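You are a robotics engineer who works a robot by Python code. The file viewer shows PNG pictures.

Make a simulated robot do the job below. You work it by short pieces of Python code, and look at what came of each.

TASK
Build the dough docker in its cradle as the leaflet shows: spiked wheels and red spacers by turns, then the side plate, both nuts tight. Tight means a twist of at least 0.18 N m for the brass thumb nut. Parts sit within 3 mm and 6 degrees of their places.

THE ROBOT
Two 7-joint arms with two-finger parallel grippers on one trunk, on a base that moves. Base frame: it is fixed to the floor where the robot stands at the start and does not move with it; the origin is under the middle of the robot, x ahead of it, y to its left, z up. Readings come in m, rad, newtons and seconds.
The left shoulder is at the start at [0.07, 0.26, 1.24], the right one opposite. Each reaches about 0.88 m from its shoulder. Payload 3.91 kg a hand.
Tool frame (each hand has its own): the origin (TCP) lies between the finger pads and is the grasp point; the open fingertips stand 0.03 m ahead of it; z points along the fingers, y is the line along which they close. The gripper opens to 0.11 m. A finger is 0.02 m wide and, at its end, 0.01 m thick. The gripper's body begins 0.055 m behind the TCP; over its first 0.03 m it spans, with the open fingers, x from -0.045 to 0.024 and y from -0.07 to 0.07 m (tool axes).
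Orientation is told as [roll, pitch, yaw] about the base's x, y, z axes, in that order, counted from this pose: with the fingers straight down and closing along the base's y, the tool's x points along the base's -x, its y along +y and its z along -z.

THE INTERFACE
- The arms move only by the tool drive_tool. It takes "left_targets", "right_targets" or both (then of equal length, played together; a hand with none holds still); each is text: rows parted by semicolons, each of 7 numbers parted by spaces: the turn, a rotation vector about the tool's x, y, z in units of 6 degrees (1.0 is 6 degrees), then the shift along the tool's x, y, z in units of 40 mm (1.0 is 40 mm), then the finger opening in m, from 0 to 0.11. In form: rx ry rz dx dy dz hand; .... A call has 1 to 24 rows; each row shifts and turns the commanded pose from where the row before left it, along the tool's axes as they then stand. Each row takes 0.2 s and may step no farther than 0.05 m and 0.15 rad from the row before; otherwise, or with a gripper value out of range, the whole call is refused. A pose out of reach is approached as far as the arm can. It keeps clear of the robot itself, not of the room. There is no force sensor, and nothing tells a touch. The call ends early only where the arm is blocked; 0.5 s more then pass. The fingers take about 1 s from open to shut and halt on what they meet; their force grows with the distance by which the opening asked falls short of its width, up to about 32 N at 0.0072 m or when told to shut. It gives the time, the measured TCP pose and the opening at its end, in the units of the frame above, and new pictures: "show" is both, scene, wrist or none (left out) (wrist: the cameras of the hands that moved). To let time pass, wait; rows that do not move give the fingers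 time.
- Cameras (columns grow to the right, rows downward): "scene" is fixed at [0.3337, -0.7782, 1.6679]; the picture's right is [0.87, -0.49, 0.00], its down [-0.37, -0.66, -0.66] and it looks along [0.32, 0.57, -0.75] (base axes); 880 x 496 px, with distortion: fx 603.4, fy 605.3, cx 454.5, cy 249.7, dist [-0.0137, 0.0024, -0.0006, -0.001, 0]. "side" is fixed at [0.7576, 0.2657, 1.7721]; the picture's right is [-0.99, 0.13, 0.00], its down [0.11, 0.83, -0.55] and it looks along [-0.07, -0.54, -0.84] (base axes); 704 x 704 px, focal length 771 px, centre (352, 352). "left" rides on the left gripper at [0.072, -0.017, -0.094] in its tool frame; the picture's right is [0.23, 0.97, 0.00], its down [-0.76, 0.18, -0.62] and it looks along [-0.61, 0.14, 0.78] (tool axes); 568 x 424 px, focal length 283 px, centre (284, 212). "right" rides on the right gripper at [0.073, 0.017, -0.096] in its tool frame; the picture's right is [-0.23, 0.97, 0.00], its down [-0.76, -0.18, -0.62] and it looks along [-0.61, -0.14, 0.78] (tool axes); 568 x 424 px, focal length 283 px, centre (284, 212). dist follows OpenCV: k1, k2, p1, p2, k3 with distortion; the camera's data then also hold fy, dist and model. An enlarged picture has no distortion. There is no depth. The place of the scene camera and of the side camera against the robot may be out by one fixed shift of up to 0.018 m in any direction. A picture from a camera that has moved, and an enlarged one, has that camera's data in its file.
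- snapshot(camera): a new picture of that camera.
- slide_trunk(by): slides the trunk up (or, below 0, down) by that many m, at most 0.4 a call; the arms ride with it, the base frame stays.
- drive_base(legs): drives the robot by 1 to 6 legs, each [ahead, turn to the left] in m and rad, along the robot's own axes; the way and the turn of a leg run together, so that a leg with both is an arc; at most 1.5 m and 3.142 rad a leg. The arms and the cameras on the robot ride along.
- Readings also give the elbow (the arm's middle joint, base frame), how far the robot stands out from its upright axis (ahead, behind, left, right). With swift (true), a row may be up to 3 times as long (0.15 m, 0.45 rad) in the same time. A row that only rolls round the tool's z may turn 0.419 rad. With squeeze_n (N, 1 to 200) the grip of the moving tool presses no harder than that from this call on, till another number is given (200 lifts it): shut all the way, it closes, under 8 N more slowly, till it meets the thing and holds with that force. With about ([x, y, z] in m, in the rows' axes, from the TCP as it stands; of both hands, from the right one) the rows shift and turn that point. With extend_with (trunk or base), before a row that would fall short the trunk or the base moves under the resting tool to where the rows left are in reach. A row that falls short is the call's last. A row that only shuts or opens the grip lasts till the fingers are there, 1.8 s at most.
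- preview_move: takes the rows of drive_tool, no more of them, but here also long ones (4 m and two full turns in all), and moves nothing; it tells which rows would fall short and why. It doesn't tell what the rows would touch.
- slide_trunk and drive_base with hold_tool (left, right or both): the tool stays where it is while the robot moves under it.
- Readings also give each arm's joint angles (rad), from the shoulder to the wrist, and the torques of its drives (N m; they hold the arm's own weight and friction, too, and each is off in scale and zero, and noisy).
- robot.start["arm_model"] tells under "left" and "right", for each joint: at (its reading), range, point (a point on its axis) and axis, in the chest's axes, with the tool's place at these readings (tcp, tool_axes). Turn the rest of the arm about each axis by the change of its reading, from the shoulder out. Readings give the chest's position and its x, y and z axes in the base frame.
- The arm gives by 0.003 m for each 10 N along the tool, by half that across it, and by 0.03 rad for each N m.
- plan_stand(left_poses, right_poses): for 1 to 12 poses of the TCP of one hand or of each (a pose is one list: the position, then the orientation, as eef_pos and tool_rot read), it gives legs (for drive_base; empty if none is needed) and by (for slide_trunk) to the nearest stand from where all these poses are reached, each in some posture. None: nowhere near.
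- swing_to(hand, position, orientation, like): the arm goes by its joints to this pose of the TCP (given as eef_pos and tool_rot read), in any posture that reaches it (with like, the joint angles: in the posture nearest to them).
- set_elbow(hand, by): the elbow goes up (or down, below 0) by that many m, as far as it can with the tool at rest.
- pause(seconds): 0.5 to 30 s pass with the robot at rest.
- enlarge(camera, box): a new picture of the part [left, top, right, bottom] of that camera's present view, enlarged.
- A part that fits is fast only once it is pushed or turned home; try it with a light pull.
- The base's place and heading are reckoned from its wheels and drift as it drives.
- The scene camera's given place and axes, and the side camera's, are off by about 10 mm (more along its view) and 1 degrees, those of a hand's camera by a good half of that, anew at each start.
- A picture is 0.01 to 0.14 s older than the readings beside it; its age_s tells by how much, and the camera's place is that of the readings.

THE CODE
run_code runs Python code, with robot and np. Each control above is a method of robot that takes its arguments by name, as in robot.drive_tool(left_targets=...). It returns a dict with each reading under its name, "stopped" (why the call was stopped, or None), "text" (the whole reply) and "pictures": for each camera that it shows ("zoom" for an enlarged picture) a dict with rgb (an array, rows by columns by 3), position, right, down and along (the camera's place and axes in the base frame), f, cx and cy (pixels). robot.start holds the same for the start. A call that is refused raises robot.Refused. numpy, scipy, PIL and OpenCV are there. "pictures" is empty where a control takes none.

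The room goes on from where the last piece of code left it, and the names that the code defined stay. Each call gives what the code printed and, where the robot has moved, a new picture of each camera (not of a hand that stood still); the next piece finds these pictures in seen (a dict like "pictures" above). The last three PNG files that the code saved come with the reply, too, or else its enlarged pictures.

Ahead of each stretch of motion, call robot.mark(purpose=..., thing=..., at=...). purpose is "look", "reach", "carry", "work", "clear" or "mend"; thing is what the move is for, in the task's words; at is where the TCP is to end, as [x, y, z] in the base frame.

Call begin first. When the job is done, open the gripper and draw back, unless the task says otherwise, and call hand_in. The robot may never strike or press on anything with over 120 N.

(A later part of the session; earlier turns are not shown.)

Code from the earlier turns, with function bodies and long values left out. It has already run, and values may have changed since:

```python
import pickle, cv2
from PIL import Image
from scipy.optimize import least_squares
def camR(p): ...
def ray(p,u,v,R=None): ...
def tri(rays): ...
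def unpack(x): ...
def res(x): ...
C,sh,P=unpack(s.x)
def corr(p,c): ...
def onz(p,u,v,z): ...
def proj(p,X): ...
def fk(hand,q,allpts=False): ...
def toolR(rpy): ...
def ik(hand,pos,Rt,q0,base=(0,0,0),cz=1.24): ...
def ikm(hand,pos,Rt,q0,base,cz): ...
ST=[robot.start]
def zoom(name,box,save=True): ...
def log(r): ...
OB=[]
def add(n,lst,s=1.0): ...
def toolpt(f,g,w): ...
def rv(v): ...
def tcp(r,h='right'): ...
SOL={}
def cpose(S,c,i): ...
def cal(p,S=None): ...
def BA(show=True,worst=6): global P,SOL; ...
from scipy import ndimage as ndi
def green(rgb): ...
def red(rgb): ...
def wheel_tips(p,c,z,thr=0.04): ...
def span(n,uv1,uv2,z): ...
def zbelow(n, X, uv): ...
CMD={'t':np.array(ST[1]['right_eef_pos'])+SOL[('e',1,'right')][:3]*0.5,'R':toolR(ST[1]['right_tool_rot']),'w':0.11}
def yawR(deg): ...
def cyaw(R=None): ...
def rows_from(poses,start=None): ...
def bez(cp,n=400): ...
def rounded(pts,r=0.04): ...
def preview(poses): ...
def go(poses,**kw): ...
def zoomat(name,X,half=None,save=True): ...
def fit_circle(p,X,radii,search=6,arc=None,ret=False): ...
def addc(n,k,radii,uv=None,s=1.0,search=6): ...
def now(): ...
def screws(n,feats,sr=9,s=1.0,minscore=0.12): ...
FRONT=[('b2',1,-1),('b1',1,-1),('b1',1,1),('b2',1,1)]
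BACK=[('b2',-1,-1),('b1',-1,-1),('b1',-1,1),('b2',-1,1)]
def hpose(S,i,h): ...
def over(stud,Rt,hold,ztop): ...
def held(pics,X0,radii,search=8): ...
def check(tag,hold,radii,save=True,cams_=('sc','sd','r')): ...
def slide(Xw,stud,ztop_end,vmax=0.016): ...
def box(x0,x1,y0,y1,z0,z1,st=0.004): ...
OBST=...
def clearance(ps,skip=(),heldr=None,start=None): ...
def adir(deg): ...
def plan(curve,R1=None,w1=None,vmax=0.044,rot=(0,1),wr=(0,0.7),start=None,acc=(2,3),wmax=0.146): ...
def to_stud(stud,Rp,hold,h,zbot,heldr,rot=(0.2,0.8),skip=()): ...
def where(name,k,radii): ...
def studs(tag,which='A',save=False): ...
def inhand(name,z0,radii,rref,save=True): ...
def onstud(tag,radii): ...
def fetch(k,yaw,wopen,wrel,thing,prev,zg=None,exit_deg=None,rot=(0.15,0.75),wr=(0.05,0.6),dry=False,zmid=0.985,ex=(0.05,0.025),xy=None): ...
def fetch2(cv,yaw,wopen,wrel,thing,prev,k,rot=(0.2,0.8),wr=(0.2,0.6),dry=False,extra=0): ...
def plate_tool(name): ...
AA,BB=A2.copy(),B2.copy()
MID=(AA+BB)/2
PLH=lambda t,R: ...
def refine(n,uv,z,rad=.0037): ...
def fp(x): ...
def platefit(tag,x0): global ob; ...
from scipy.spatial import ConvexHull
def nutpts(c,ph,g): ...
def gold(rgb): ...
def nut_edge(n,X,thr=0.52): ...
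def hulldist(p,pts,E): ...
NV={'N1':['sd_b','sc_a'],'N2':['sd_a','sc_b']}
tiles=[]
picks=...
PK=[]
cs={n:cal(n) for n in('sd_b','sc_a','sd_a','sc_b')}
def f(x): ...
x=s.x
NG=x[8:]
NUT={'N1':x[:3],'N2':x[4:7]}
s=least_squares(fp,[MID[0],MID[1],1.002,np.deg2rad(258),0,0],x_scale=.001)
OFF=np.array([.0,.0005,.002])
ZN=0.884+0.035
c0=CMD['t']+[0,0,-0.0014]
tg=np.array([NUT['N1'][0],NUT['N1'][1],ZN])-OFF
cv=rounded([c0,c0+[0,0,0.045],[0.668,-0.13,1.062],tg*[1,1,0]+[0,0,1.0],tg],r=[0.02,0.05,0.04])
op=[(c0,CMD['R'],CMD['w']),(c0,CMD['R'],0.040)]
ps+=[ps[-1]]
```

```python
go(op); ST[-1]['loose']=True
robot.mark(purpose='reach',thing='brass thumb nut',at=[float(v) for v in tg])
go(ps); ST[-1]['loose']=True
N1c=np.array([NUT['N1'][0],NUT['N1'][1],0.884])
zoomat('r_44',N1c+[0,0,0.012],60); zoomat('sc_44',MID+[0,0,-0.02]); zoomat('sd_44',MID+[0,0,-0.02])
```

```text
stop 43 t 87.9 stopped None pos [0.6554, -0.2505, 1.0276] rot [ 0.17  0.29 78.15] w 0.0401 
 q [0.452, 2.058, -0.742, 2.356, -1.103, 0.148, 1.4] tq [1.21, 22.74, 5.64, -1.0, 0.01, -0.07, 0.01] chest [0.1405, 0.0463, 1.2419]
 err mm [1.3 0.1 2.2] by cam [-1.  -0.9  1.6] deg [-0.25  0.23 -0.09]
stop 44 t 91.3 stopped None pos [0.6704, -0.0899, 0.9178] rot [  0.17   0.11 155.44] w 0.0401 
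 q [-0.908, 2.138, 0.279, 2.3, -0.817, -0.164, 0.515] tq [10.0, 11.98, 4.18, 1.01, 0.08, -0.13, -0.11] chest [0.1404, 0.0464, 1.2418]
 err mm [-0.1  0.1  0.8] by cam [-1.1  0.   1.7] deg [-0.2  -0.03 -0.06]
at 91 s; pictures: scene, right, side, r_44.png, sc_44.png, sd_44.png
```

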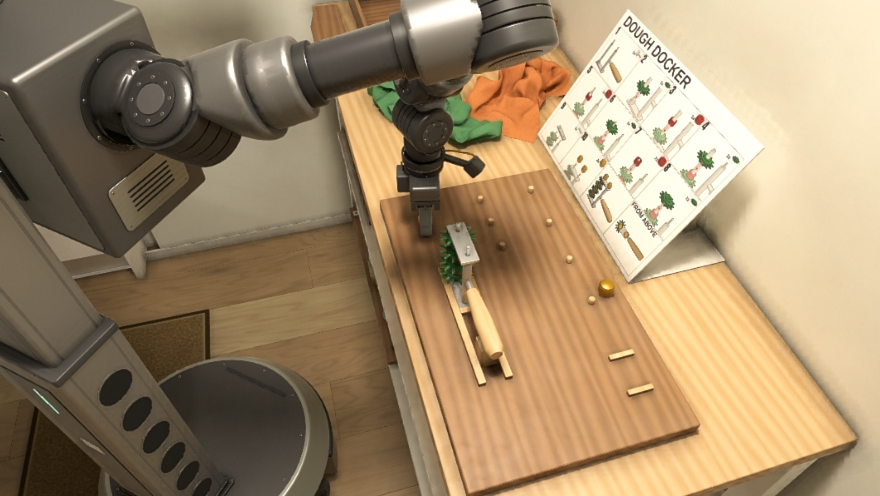

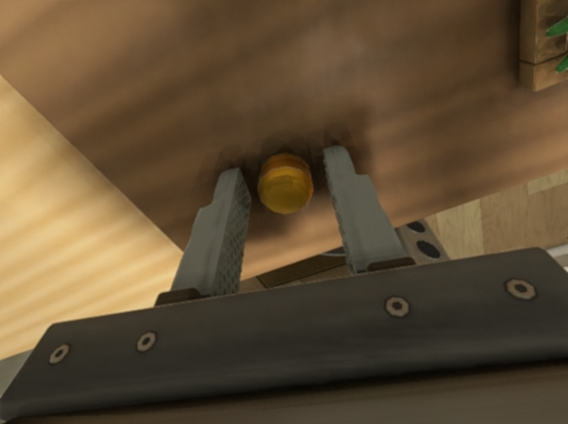

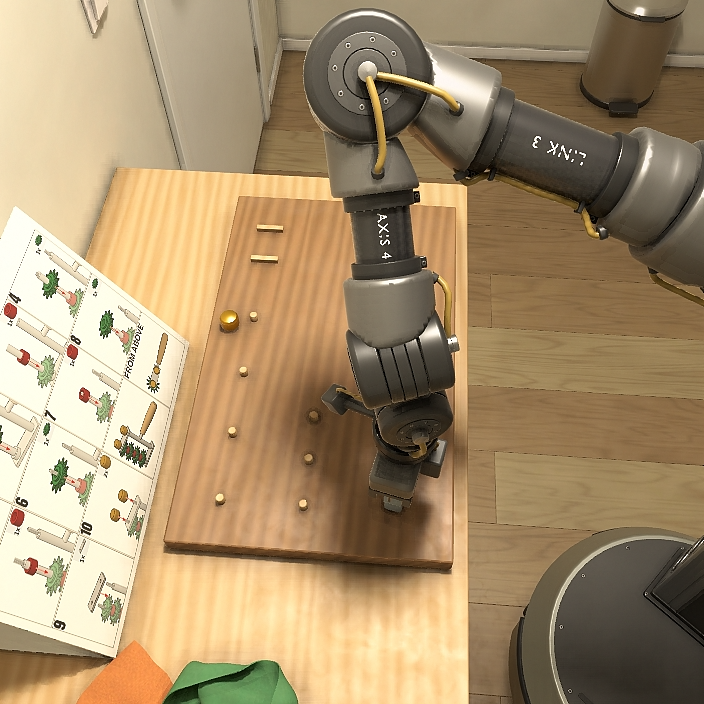

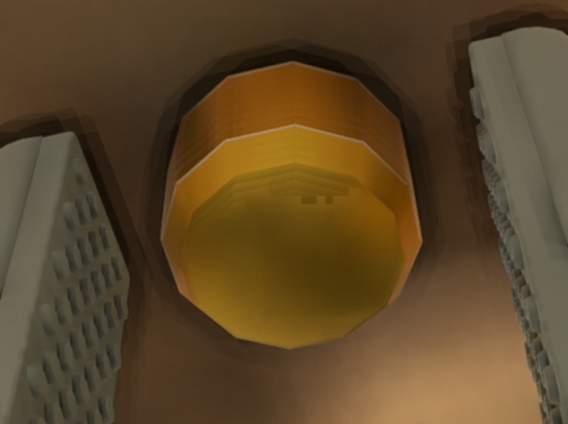

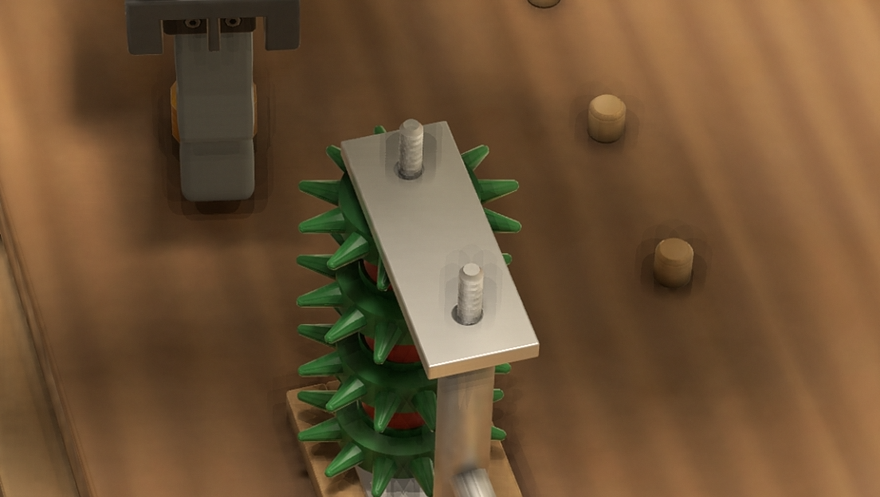

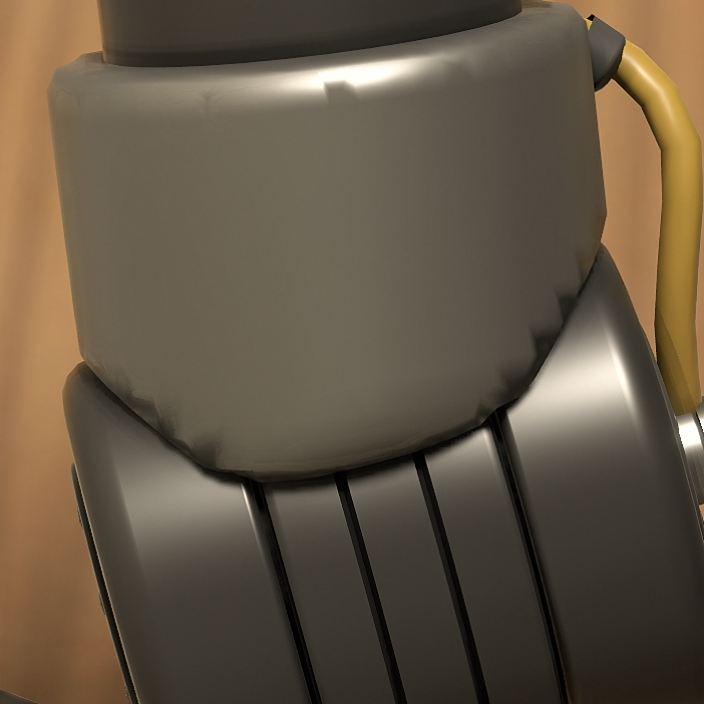

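```python
def nut_edges(p,c,ph):
    V=nutpts(c,ph,NG).reshape(3,12,3); o=p['position']; out=[]
    def vis(a,b,d_):
        n=np.cross(b-a,d_-a); n=n*np.sign(n[:2]@((a+b)/2-c)[:2]); return n@(o-a)>0
    for i in range(12):
        j=(i+1)%12; s0=vis(V[0,i],V[0,j],V[1,i]); s1=vis(V[1,i],V[1,j],V[2,i])
        if s0: out.append((0,i,0,j))
        if s0 or s1: out.append((1,i,1,j))
        out.append((2,i,2,j))
    return out
def nut_fit(names,c,ph,srs=(10,5,3,3),zsig=0.002,draw=None,quiet=False):
    ps_=[cal(n) for n in names]; imgs=[ndi.gaussian_filter(np.log(p['rgb'].astype(float)+20),(1,1,0)) for p in ps_]; golds=[ndi.gaussian_filter(gold(p['rgb']),1.5) for p in ps_]
    x=np.r_[c,ph].astype(float); z0=c[2]
    for sr in srs:
        M=[]
        for k,(p,img) in enumerate(zip(ps_,imgs)):
            uv=proj(p,nutpts(x[:3],x[3],NG)).reshape(3,12,2)
            for a,i,b,j in nut_edges(p,x[:3],x[3]):
                A_,B_=uv[a,i],uv[b,j]; n=(B_-A_)[::-1]*[1,-1]; n/=np.linalg.norm(n); ss=np.arange(-sr-1,sr+1.01,.25)
                for f_ in (.2,.4,.6,.8):
                    pts=A_+(B_-A_)*f_+ss[:,None]*n
                    v=np.stack([ndi.map_coordinates(img[...,q],[pts[:,1],pts[:,0]],order=1,mode='nearest') for q in range(3)],-1)
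                    g=np.linalg.norm(v[4:]-v[:-4],axis=1); m=g.argmax()
                    if 0<m<len(g)-1 and g[m]>0.02 and ndi.map_coordinates(golds[k],[pts[:,1],pts[:,0]],order=1,mode='nearest').max()>0.42: M.append((k,a*12+i,b*12+j,*pts[m+2]))
        M=np.array(M); K,I,J=M[:,:3].astype(int).T
        def f(y):
            UV=np.array([proj(p,nutpts(y[:3],y[3],NG)) for p in ps_]); A_,B_=UV[K,I],UV[K,J]; e=B_-A_; d_=M[:,3:]-A_
            return np.r_[(e[:,0]*d_[:,1]-e[:,1]*d_[:,0])/np.linalg.norm(e,axis=1),(y[2]-z0)/zsig]
        s=least_squares(f,x,x_scale=[.001]*3+[.1],loss='cauchy',f_scale=max(0.7,sr/4)); x=s.x
    if not quiet: print('  nut',x[:3],'phase',round(np.rad2deg(x[3])%30,1),'med',np.median(np.abs(s.fun)).round(2),'n',len(M),'inl',(np.abs(s.fun)<1).sum())
    if draw:
        T=[]
        for p in ps_:
            uv=proj(p,nutpts(x[:3],x[3],NG)); c_=uv.mean(0).astype(int); h=int(np.abs(uv-c_).max()*1.7); k=480/(2*h)
            im=cv2.resize(np.pad(p['rgb'],((h,h),(h,h),(0,0)))[c_[1]:c_[1]+2*h,c_[0]:c_[0]+2*h],(480,480),interpolation=cv2.INTER_CUBIC).copy()
            for a,i,b,j in nut_edges(p,x[:3],x[3]):
                for q in (uv[a*12+i],uv[b*12+j]): cv2.circle(im,tuple(((q-c_+h+.5)*k).astype(int).tolist()),2,(0,80,255),-1)
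            T.append(im)
        Image.fromarray(np.hstack(T)).save(draw)
    return x,(np.abs(s.fun)<1).sum()
def nut_tool(name,guess,draw=None,ph=None):
    t,R=now(); best=None
    for dz in (0,-0.001,0.001):
        x,n=nut_fit([name],t+R@(np.array(guess)+[0,0,dz]),np.deg2rad(cyaw(R)+15) if ph is None else ph,srs=(14,8,4,3),quiet=True)
        if best is None or n>best[1]: best=(x,n)
    x,n=nut_fit([name],best[0][:3],best[0][3],srs=(3,),draw=draw); h=(x[:3]-t)@R
    print('nut base in tool mm',h*1000,'flat angle',round((np.rad2deg(x[3])-cyaw(R))%30-15,1)); return h
h=nut_tool('r_44',[0,0,0.0345],'fit.png')
p=cal('sc_44')
for X in(AA,BB): print((fit_circle(p,X,[.00205],6)[0]-X)*1000)
print('plate top',zbelow('sc_44',BB,(468.5,314)),zbelow('sc_44',AA,(410,170)))
```

```text
nut [ 0.671  -0.0905  0.8852] phase 20.7 med 0.75 n 93 inl 59
nut base in tool mm [ 0.7539  0.1339 32.575 ] flat angle 0.3
[-0.4621  0.1215  0.    ]
[-0.1775  0.0903  0.    ]
plate top (np.float64(1.0009), np.float64(1.1)) (np.float64(1.0007), np.float64(1.3))
at 91 s; pictures: fit.png
```

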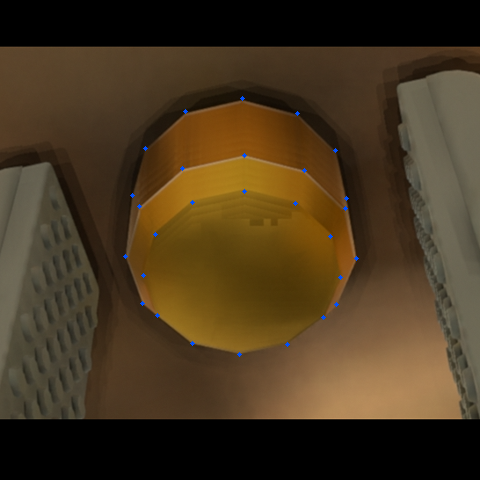

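```python
t,R=now(); zoomat('sc_44g',t+[0,0,0.02]); p=cal('sc_44g')
n0=len(OB); screws('sc_44g',[('fs',1,1),('fs',-1,1)],sr=12); sobs=OB[n0:]; del OB[n0:]
for n,f_,u,v,_ in sobs:
    X=t+R@toolpt(f_,SOL['g'],ST[-1]['right_grip_width']); d_=ray(p,u,v); Y=p['position']+d_*((X-p['position'])@R[:,1])/(d_@R[:,1]); print('tool is at reading +',(Y-X)@R*1000,'(tool axes)')
print('nut by fixed cameras, tool axes of the reading',(N1c-t)@R*1000)
```

```text
screw sc_44g fs 1 1 [461.1 260.1] [-0.5 -3.5] 0.75 
  screw sc_44g fs -1 1 [420.9 261.5] [ 0.  -3.5] 0.71 
tool is at reading + [-0.1127 -0.     -1.3397] (tool axes)
tool is at reading + [ 0.0355  0.     -1.3325] (tool axes)
nut by fixed cameras, tool axes of the reading [-0.1714 -0.519  33.7983]
at 91 s; pictures: sc_44g.png
```

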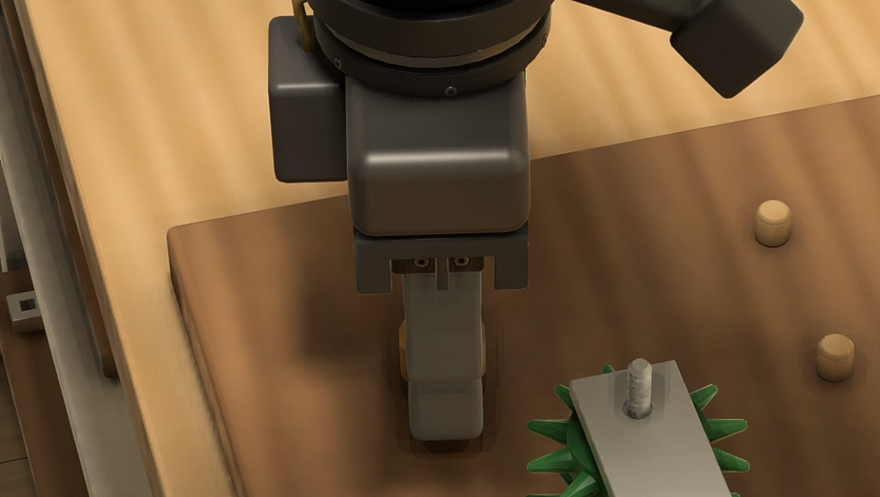

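```python
NG0=NG.copy(); NG=NG0*1.011
go([(CMD['t'],CMD['R'],0.0)],squeeze_n=12); ST[-1]['loose']=True
zoomat('r_45',N1c+[0,0,0.012],60,False); HOLD=nut_tool('r_45',[0,0,0.034],'fit.png')
```

```text
stop 45 t 93.1 stopped None pos [0.6706, -0.0899, 0.9178] rot [  0.11   0.11 155.44] w 0.0253 
 q [-0.906, 2.136, 0.279, 2.299, -0.817, -0.162, 0.513] tq [10.1, 12.0, 3.71, 0.64, 0.02, -0.15, -0.06] chest [0.1403, 0.0465, 1.2419]
 err mm [0.1 0.1 0.8] by cam [-0.8 -0.1  1.5] deg [-0.15 -0.06 -0.06]
  nut [ 0.6706 -0.0899  0.8841] phase 20.6 med 0.79 n 90 inl 54
nut base in tool mm [-0.102  -0.08   33.7371] flat angle 0.2
at 93 s; pictures: scene, right, side, fit.png
```

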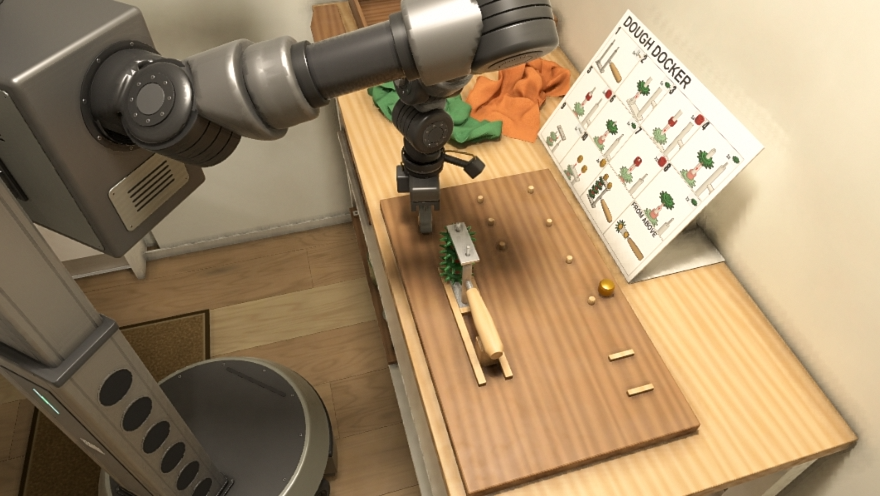

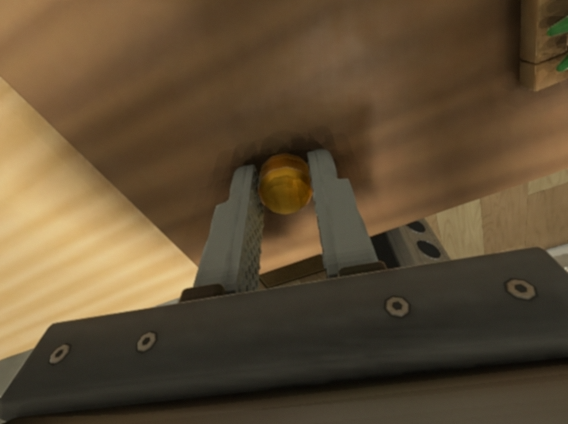

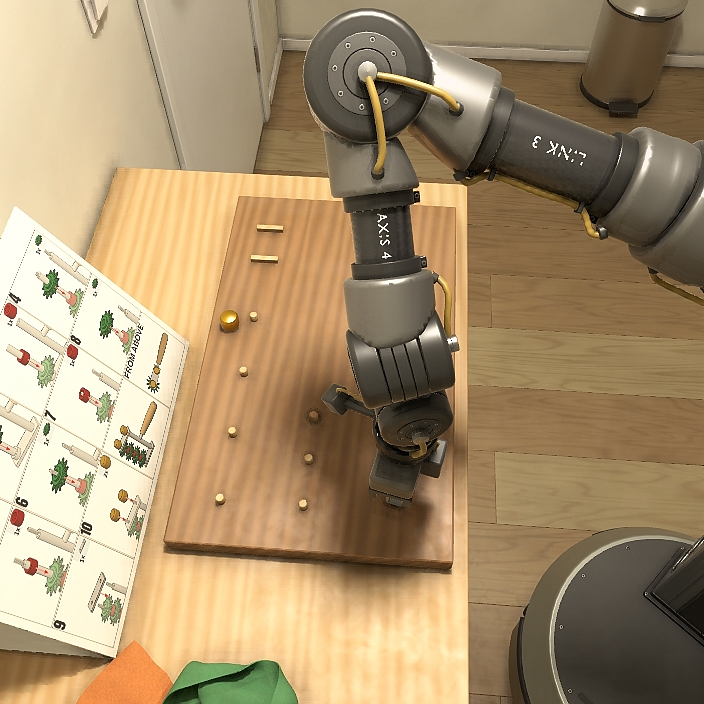

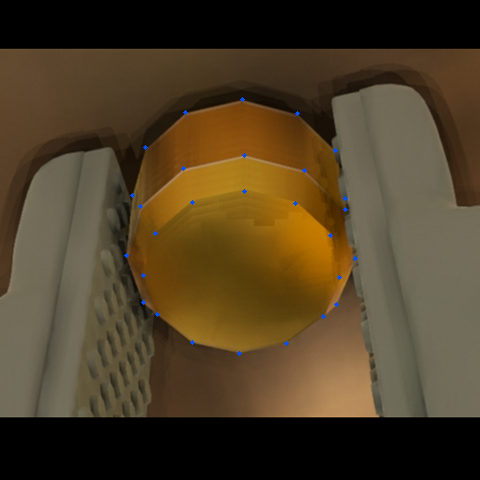

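```python
del OBST['N1']
AA=AA+[-0.00046,0.00012,0]; BB=BB+[-0.00018,0.00009,0]
Rp=yawR(243); OFF=np.array([.0,.0003,.0018])
end=over(AA,Rp,HOLD,AA[2]+0.003)-OFF; c0=CMD['t'].copy(); zt=end[2]+0.017
cv=rounded([c0,c0+[0,0,0.04],[0.669,-0.115,zt],end*[1,1,0]+[0,0,zt],end],r=[0.03,0.055,0.017])
ps=plan(cv,Rp,rot=(0.08,0.88),acc=(2,3)); ps+=[ps[-1]]
clearance([(a,b,0.025) for a,b,c in ps],heldr=0.013,start=(CMD['t'],CMD['R'],0.025))
print([tuple(np.round((p_[0]-AA)*1000).astype(int).tolist()) for p_ in ps])
robot.mark(purpose='carry',thing='brass thumb nut',at=[float(AA[0]),float(AA[1]),1.047])
go(ps); ST[-1]['loose']=True
def nutpics(tag,save=True):
    t,R=now(); X=t+R@HOLD
    zoomat('sc_'+tag,X+[0,0,0.025],None,save); zoomat('sd_'+tag,X+[0,0,0.025],None,save); zoomat('r_'+tag,X+[0,0,0.012],75,save); return X
X=nutpics('46')
```

```text
clear stack:42 stack:42 stack:46 stack:58 stack:66 stack:65 stack:60 stack:57 stack:54 stack:50 As:42 As:26 As:18 As:12 As:9 As:9
[(10, 135, -89), (10, 134, -67), (9, 131, -44), (9, 127, -25), (9, 123, -9), (9, 119, 7), (8, 113, 21), (8, 104, 34), (7, 92, 43), (6, 76, 49), (4, 58, 52), (3, 35, 52), (1, 11, 51), (0, 0, 39), (0, 0, 35), (0, 0, 35)]
stop 46 t 97.2 stopped None pos [0.6615, -0.2254, 1.0545] rot [  -0.06   -0.11 -116.88] w 0.0253 
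 q [0.37, 2.054, -0.529, 2.37, -1.169, 0.232, -1.388] tq [2.59, 23.28, 5.25, -1.36, 0.06, -0.1, -0.04] chest [0.1403, 0.0464, 1.2415]
 err mm [ 0.5 -0.5  2.1] by cam [ 0.2 -1.   2.3] deg [-0.08  0.1   0.12]
at 97 s; pictures: scene, right, side, sc_46.png, sd_46.png, r_46.png
```

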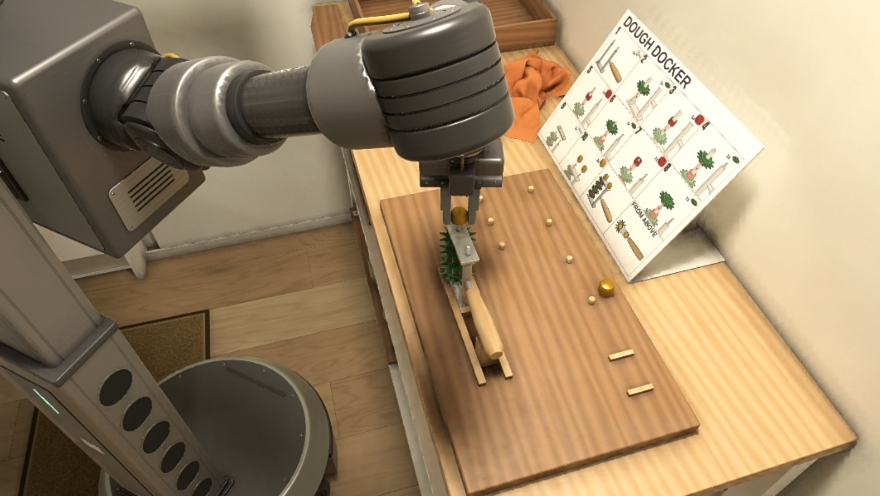

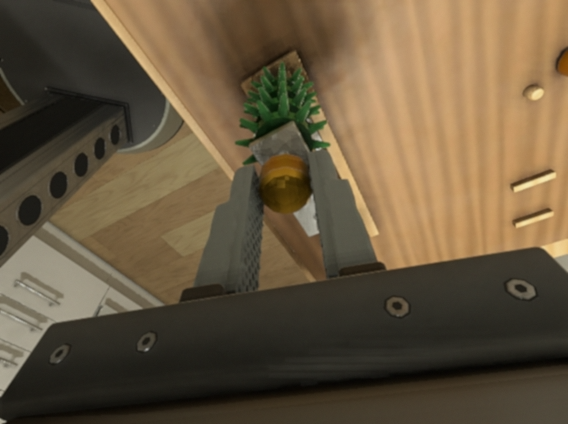

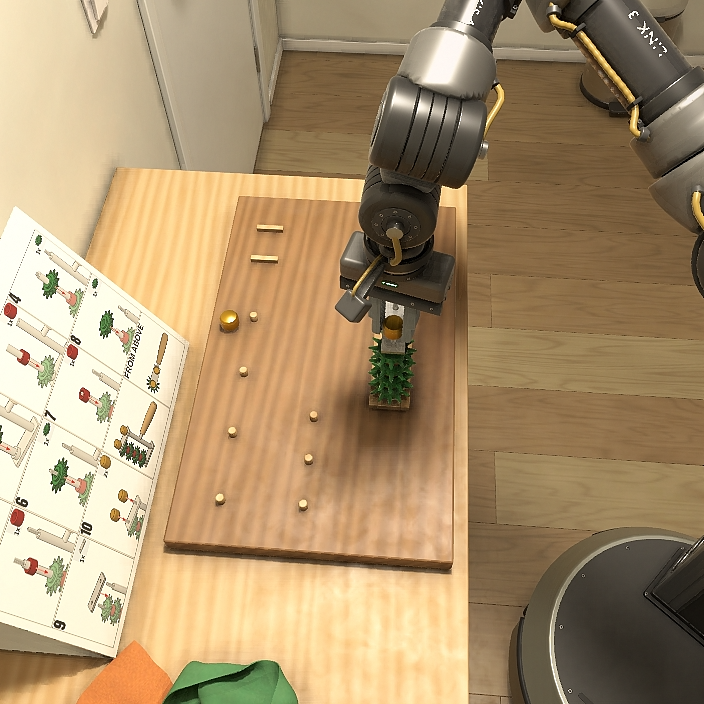

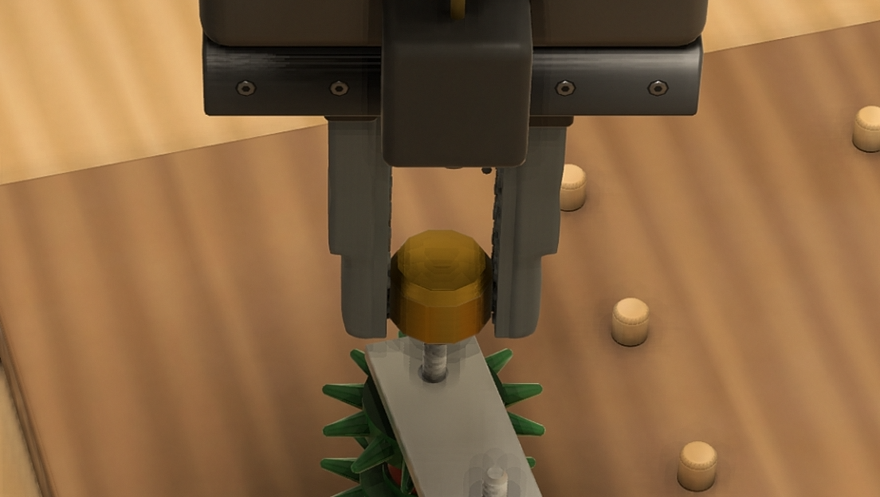

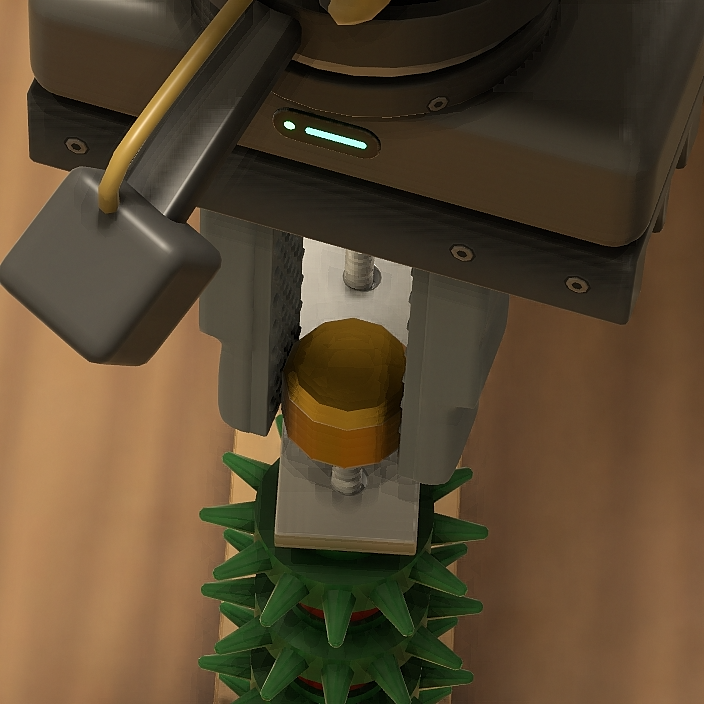

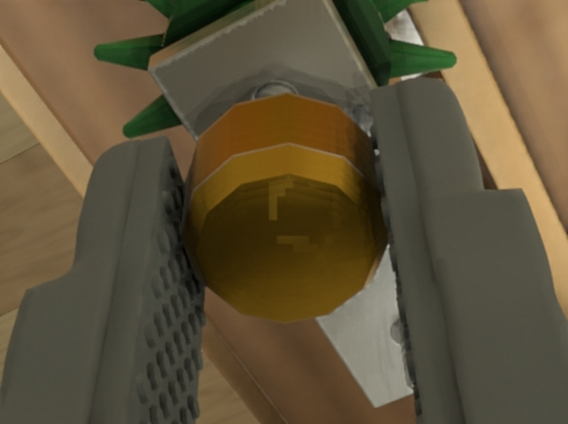

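```python
def hand_fix(tag,sr=12,verbose=True):
    """tool position from the body screws in the fixed cameras"""
    t,R=now(); n0=len(OB); import io,contextlib
    with contextlib.redirect_stdout(io.StringIO()):
        for c in('sc','sd'):
            n=c+'_'+tag; o=cal(n)['position']-t; fe=[]
            if abs(o@R[:,0])/np.linalg.norm(o)>0.2: fe+=(FRONT if o@R[:,0]>0 else BACK)
            screws(n,fe,sr=sr,minscore=0.3)
    so=OB[n0:]; del OB[n0:]
    w=ST[-1]['right_grip_width']
    f=lambda d_:np.concatenate([proj(cal(n),t+d_+R@toolpt(k,SOL['g'],w))-[u,v] for n,k,u,v,_ in so]+[d_/0.002])
    s=least_squares(f,np.zeros(3),x_scale=.001,loss='cauchy')
    if verbose: print('  hand by',[(n[:2]) for n,*_ in so],'reading+',s.x*1000,'res',np.abs(s.fun[:-3]).max().round(1) if so else None,'actual-cmd',(t+s.x-CMD['t'])*1000)
    return t+s.x,R
t,R=hand_fix('46'); h=nut_tool('r_46',HOLD); print('nut by hand',(t+R@h-AA)*1000)
x,n=nut_fit(['sc_46','sd_46'],t+R@h,np.deg2rad(cyaw()+15),srs=(5,3,3),draw='fit.png'); print('nut by edges',(x[:3]-AA)*1000)
def studline(n,X,zs):
    """sideways offset (mm) of a stud's shank from the vertical through X"""
    p=cal(n); out=[]; g=ndi.gaussian_filter(p['rgb'].astype(float).mean(2),0.8)
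    for z in zs: out.append(np.round(proj(p,[X[0],X[1],z]),1))
    return out
print(studline('sc_46',AA,[1.001,1.008]),studline('sd_46',AA,[1.001,1.005]))
```

```text
hand by ['sc', 'sc', 'sc', 'sc', 'sd', 'sd', 'sd'] reading+ [ 0.2527  0.0272 -0.0579] res 0.4 actual-cmd [ 0.7424 -0.4439  2.0604]
  nut [ 0.6616 -0.2253  1.0208] phase 18.2 med 0.45 n 62 inl 50
nut base in tool mm [ 0.2397  0.0678 33.6603] flat angle 0.1
nut by hand [ 0.9683 -0.551   3.3367]
  nut [ 0.6615 -0.2255  1.0206] phase 17.5 med 0.59 n 177 inl 117
nut by edges [ 0.6416 -0.8485  3.1062]
[array([433.5, 373.3]), array([434. , 354.1])] [array([346.3, 485. ]), array([347.1, 473.8])]
at 97 s; pictures: fit.png
```

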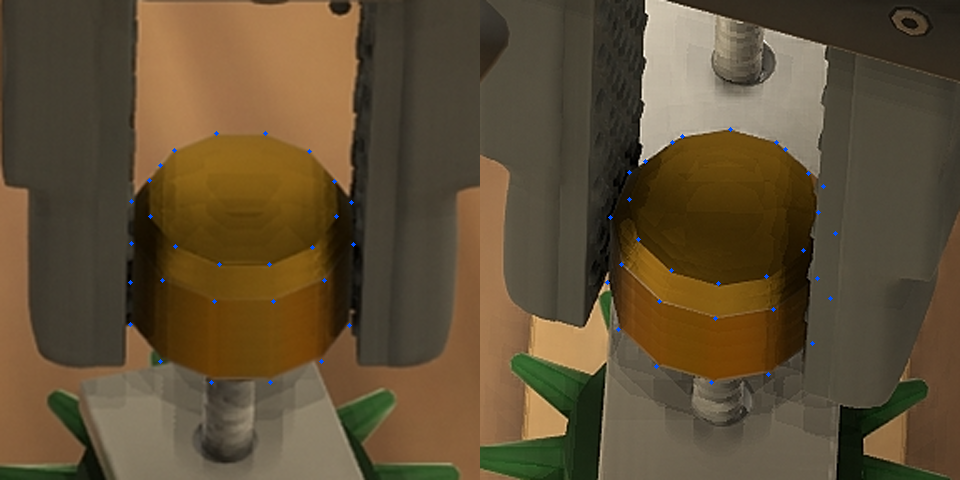

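```python
HOLD=np.array([0.00005,0,0.0337])
c0=CMD['t']+[-0.0008,0.0007,0]
go([(c0-[0,0,dz],CMD['R'],0.0) for dz in (0.001,0.0025,0.0045,0.0062,0.0072,0.0072)]); ST[-1]['loose']=True
def state(tag,stud,save=True):
    nutpics(tag,save); t,R=hand_fix(tag); h=nut_tool('r_'+tag,HOLD); print('nut base - stud top mm',(t+R@h-stud)*1000,'gap to plate',round(((t+R@h)[2]-1.0008)*1000,2)); return t,R,h
t,R,h=state('47',AA)
```

```text
stop 47 t 98.5 stopped None pos [0.66, -0.2239, 1.0472] rot [  -0.06   -0.11 -116.88] w 0.0253 
 q [0.368, 2.04, -0.543, 2.377, -1.164, 0.209, -1.382] tq [3.15, 24.2, 5.18, -1.39, 0.03, -0.02, -0.1] chest [0.1406, 0.0464, 1.2415]
 err mm [-0.2  0.3  2. ] by cam [-0.5  0.   1.7] deg [-0.08  0.1   0.12]
  hand by ['sc', 'sc', 'sc', 'sc', 'sd', 'sd', 'sd'] reading+ [ 0.5865 -0.4308  0.1887] res 0.7 actual-cmd [ 0.3762 -0.1019  2.2069]
  nut [ 0.6601 -0.2237  1.0136] phase 17.6 med 0.39 n 60 inl 48
nut base in tool mm [ 0.2527  0.0487 33.6351] flat angle -0.5
nut base - stud top mm [-0.2089  0.5112 -3.6915] gap to plate 12.95
at 99 s; pictures: scene, right, side, sc_47.png, sd_47.png, r_47.png
```

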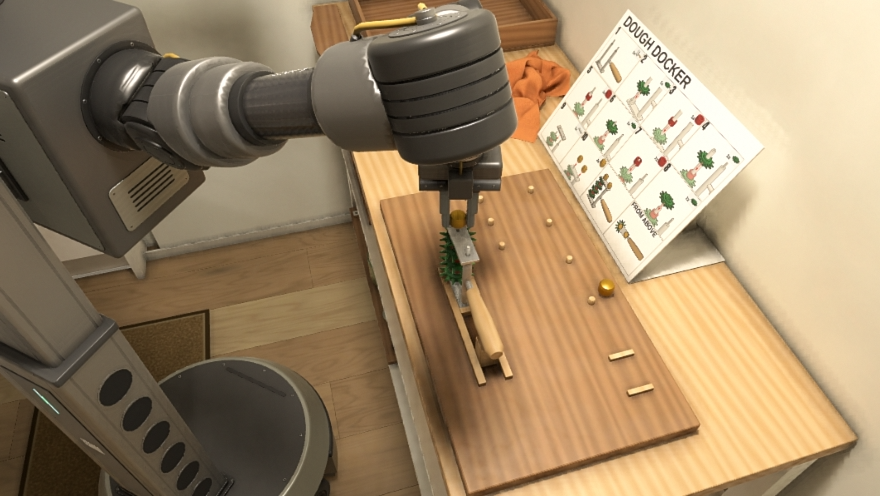

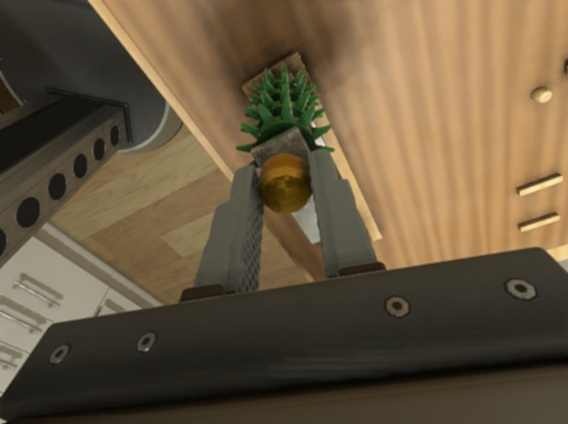

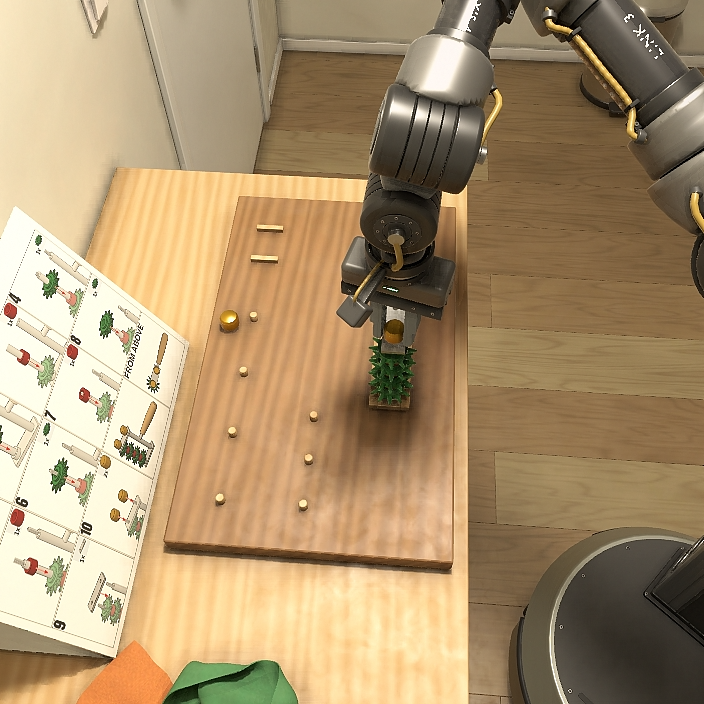

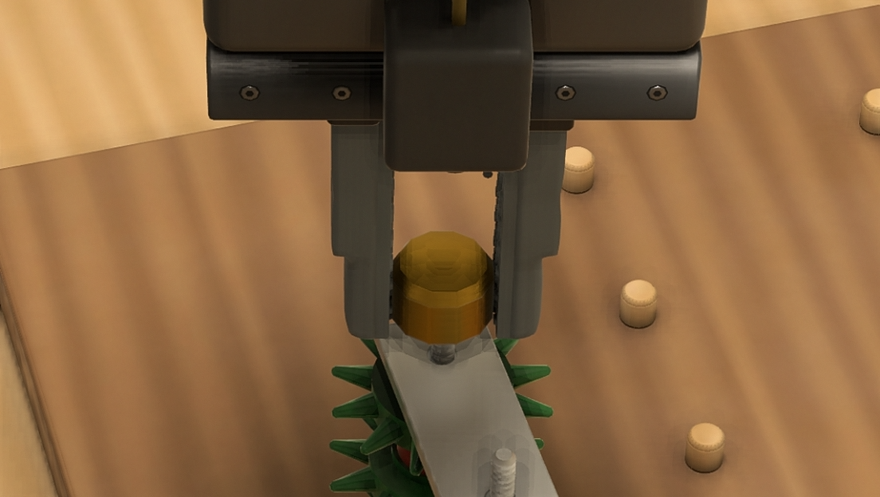

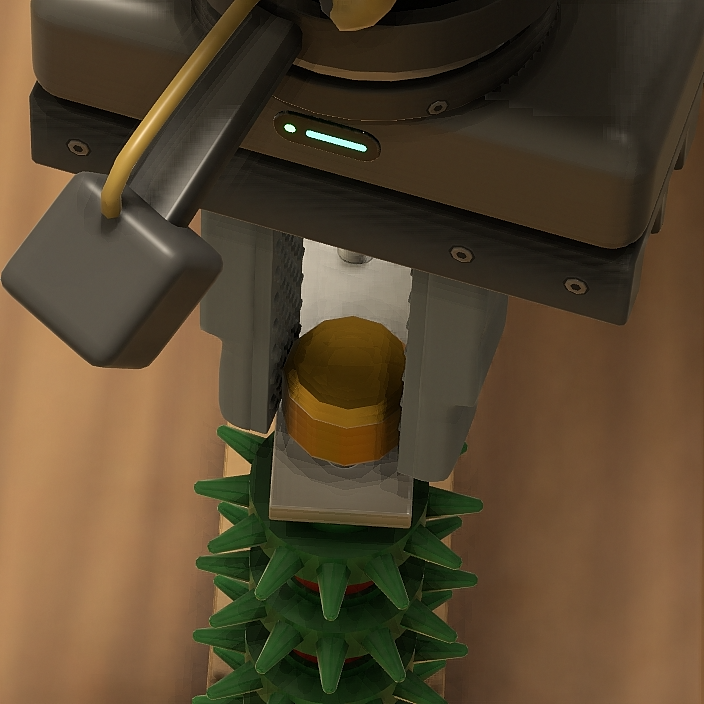

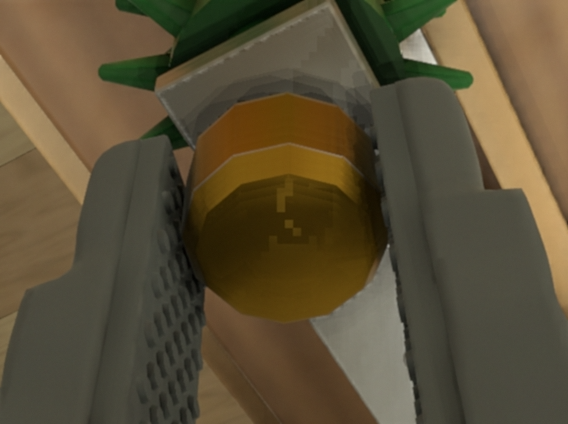

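```python
c0=CMD['t']+[0.0001,-0.0002,0]
go([(c0-[0,0,dz],CMD['R'],0.0) for dz in (0.0015,0.003,0.004,0.004)]); ST[-1]['loose']=True
t,R,h=state('48',AA)
```

```text
stop 48 t 99.7 stopped None pos [0.6603, -0.2235, 1.0425] rot [  -0.17   -0.11 -116.88] w 0.0253 
 q [0.367, 2.033, -0.55, 2.375, -1.162, 0.197, -1.382] tq [2.9, 24.77, 6.0, -1.25, -0.01, 0.0, -0.14] chest [0.1405, 0.0464, 1.2415]
 err mm [-0.   0.9  1.3] by cam [-0.  -0.3  1.3] deg [-0.02  0.21  0.12]
  hand by ['sc', 'sc', 'sc', 'sc', 'sd', 'sd', 'sd'] reading+ [-0.2142 -1.0878  0.5756] res 0.7 actual-cmd [-0.2245 -0.1589  1.8939]
  nut [ 0.6603 -0.2234  1.0088] phase 17.8 med 0.44 n 64 inl 54
nut base in tool mm [ 0.2     0.0853 33.6978] flat angle -0.3
nut base - stud top mm [-0.7611  0.2211 -8.0673] gap to plate 8.58
at 100 s; pictures: scene, right, side, sc_48.png, sd_48.png, r_48.png
```

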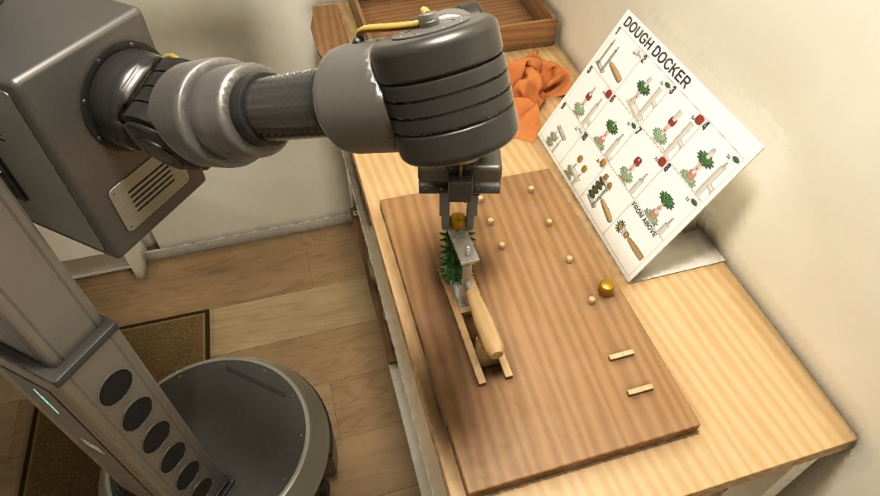

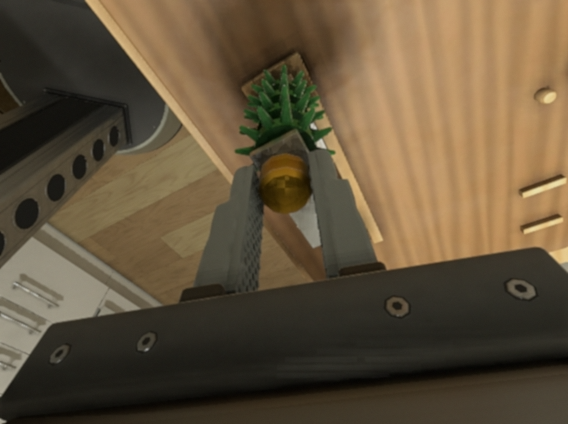

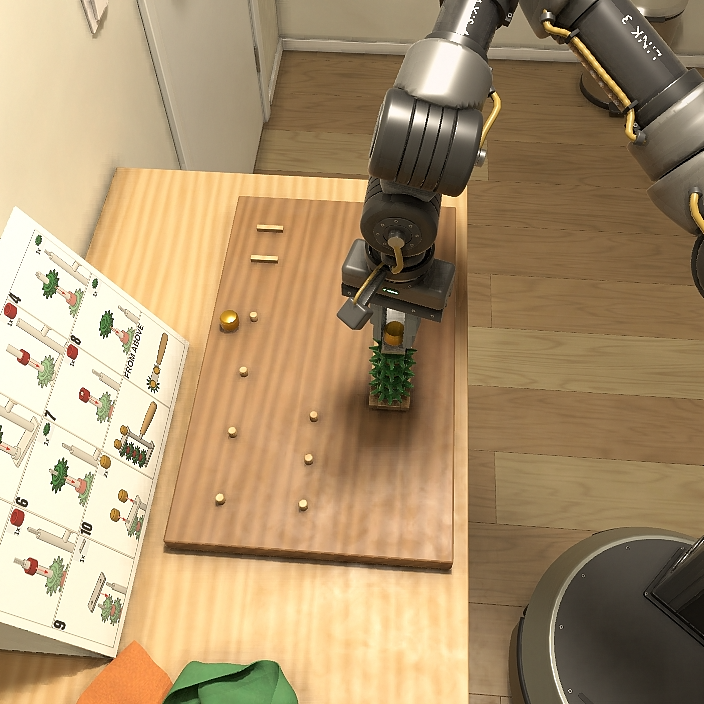

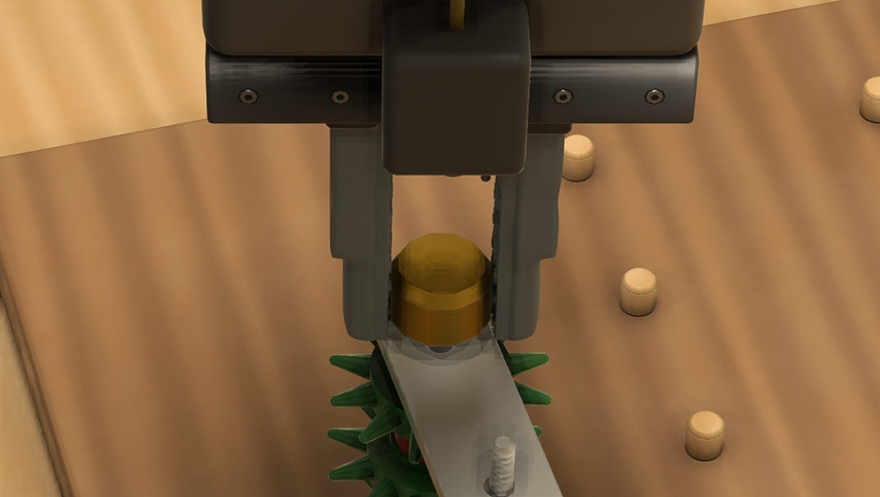

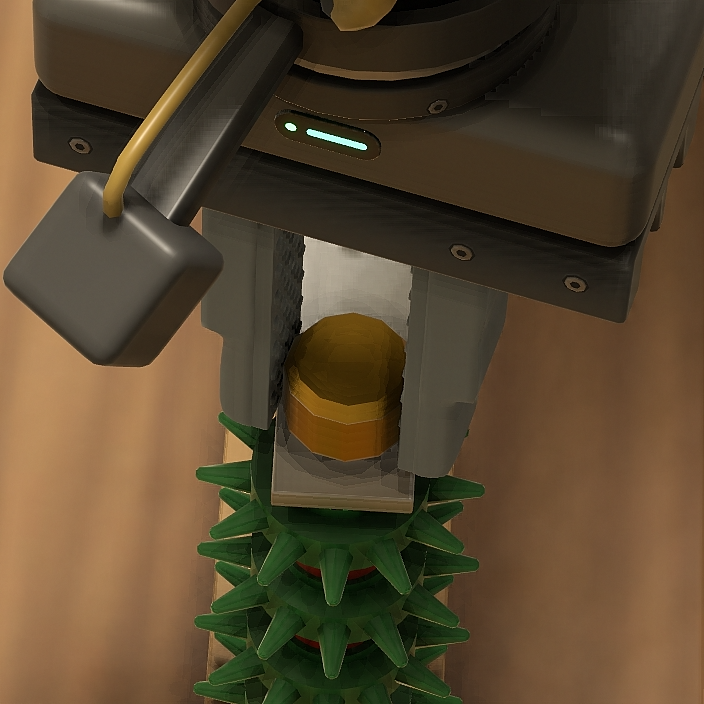

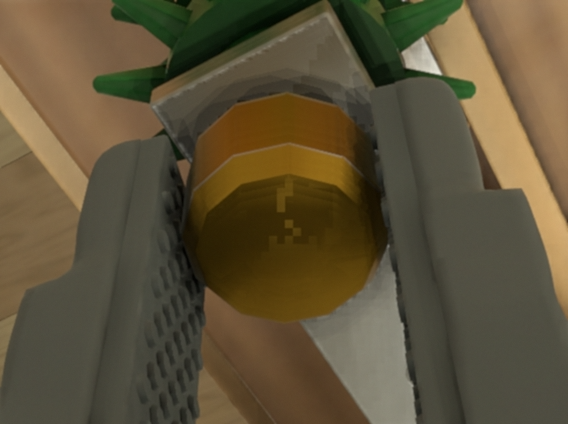

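```python
c0=CMD['t']+[0.0005,-0.0001,0]
go([(c0-[0,0,dz],CMD['R'],0.0) for dz in (0.0017,0.0034,0.0045,0.0045)]); ST[-1]['loose']=True
t,R,h=state('49',AA)
```

```text
stop 49 t 100.6 stopped None pos [0.6602, -0.2245, 1.0407] rot [  -0.06   -0.11 -116.88] w 0.0253 
 q [0.361, 2.025, -0.552, 2.372, -1.162, 0.188, -1.384] tq [3.3, 22.48, 4.6, -1.04, 0.08, -0.24, -0.04] chest [0.1408, 0.0471, 1.2416]
 err mm [-0.6  0.   4. ] by cam [-0.2 -0.1  4. ] deg [-0.08  0.1   0.12]
  hand by ['sc', 'sc', 'sc', 'sc', 'sd', 'sd', 'sd'] reading+ [ 0.7665  0.1763 -0.1125] res 0.6 actual-cmd [0.1562 0.2052 3.9057]
  nut [ 0.6601 -0.2246  1.0066] phase 18.3 med 0.55 n 69 inl 57
nut base in tool mm [-0.0529 -0.0147 34.0635] flat angle 0.2
nut base - stud top mm [ -0.0245   0.2739 -10.9205] gap to plate 5.72
at 101 s; pictures: scene, side, sc_49.png, sd_49.png, r_49.png
```

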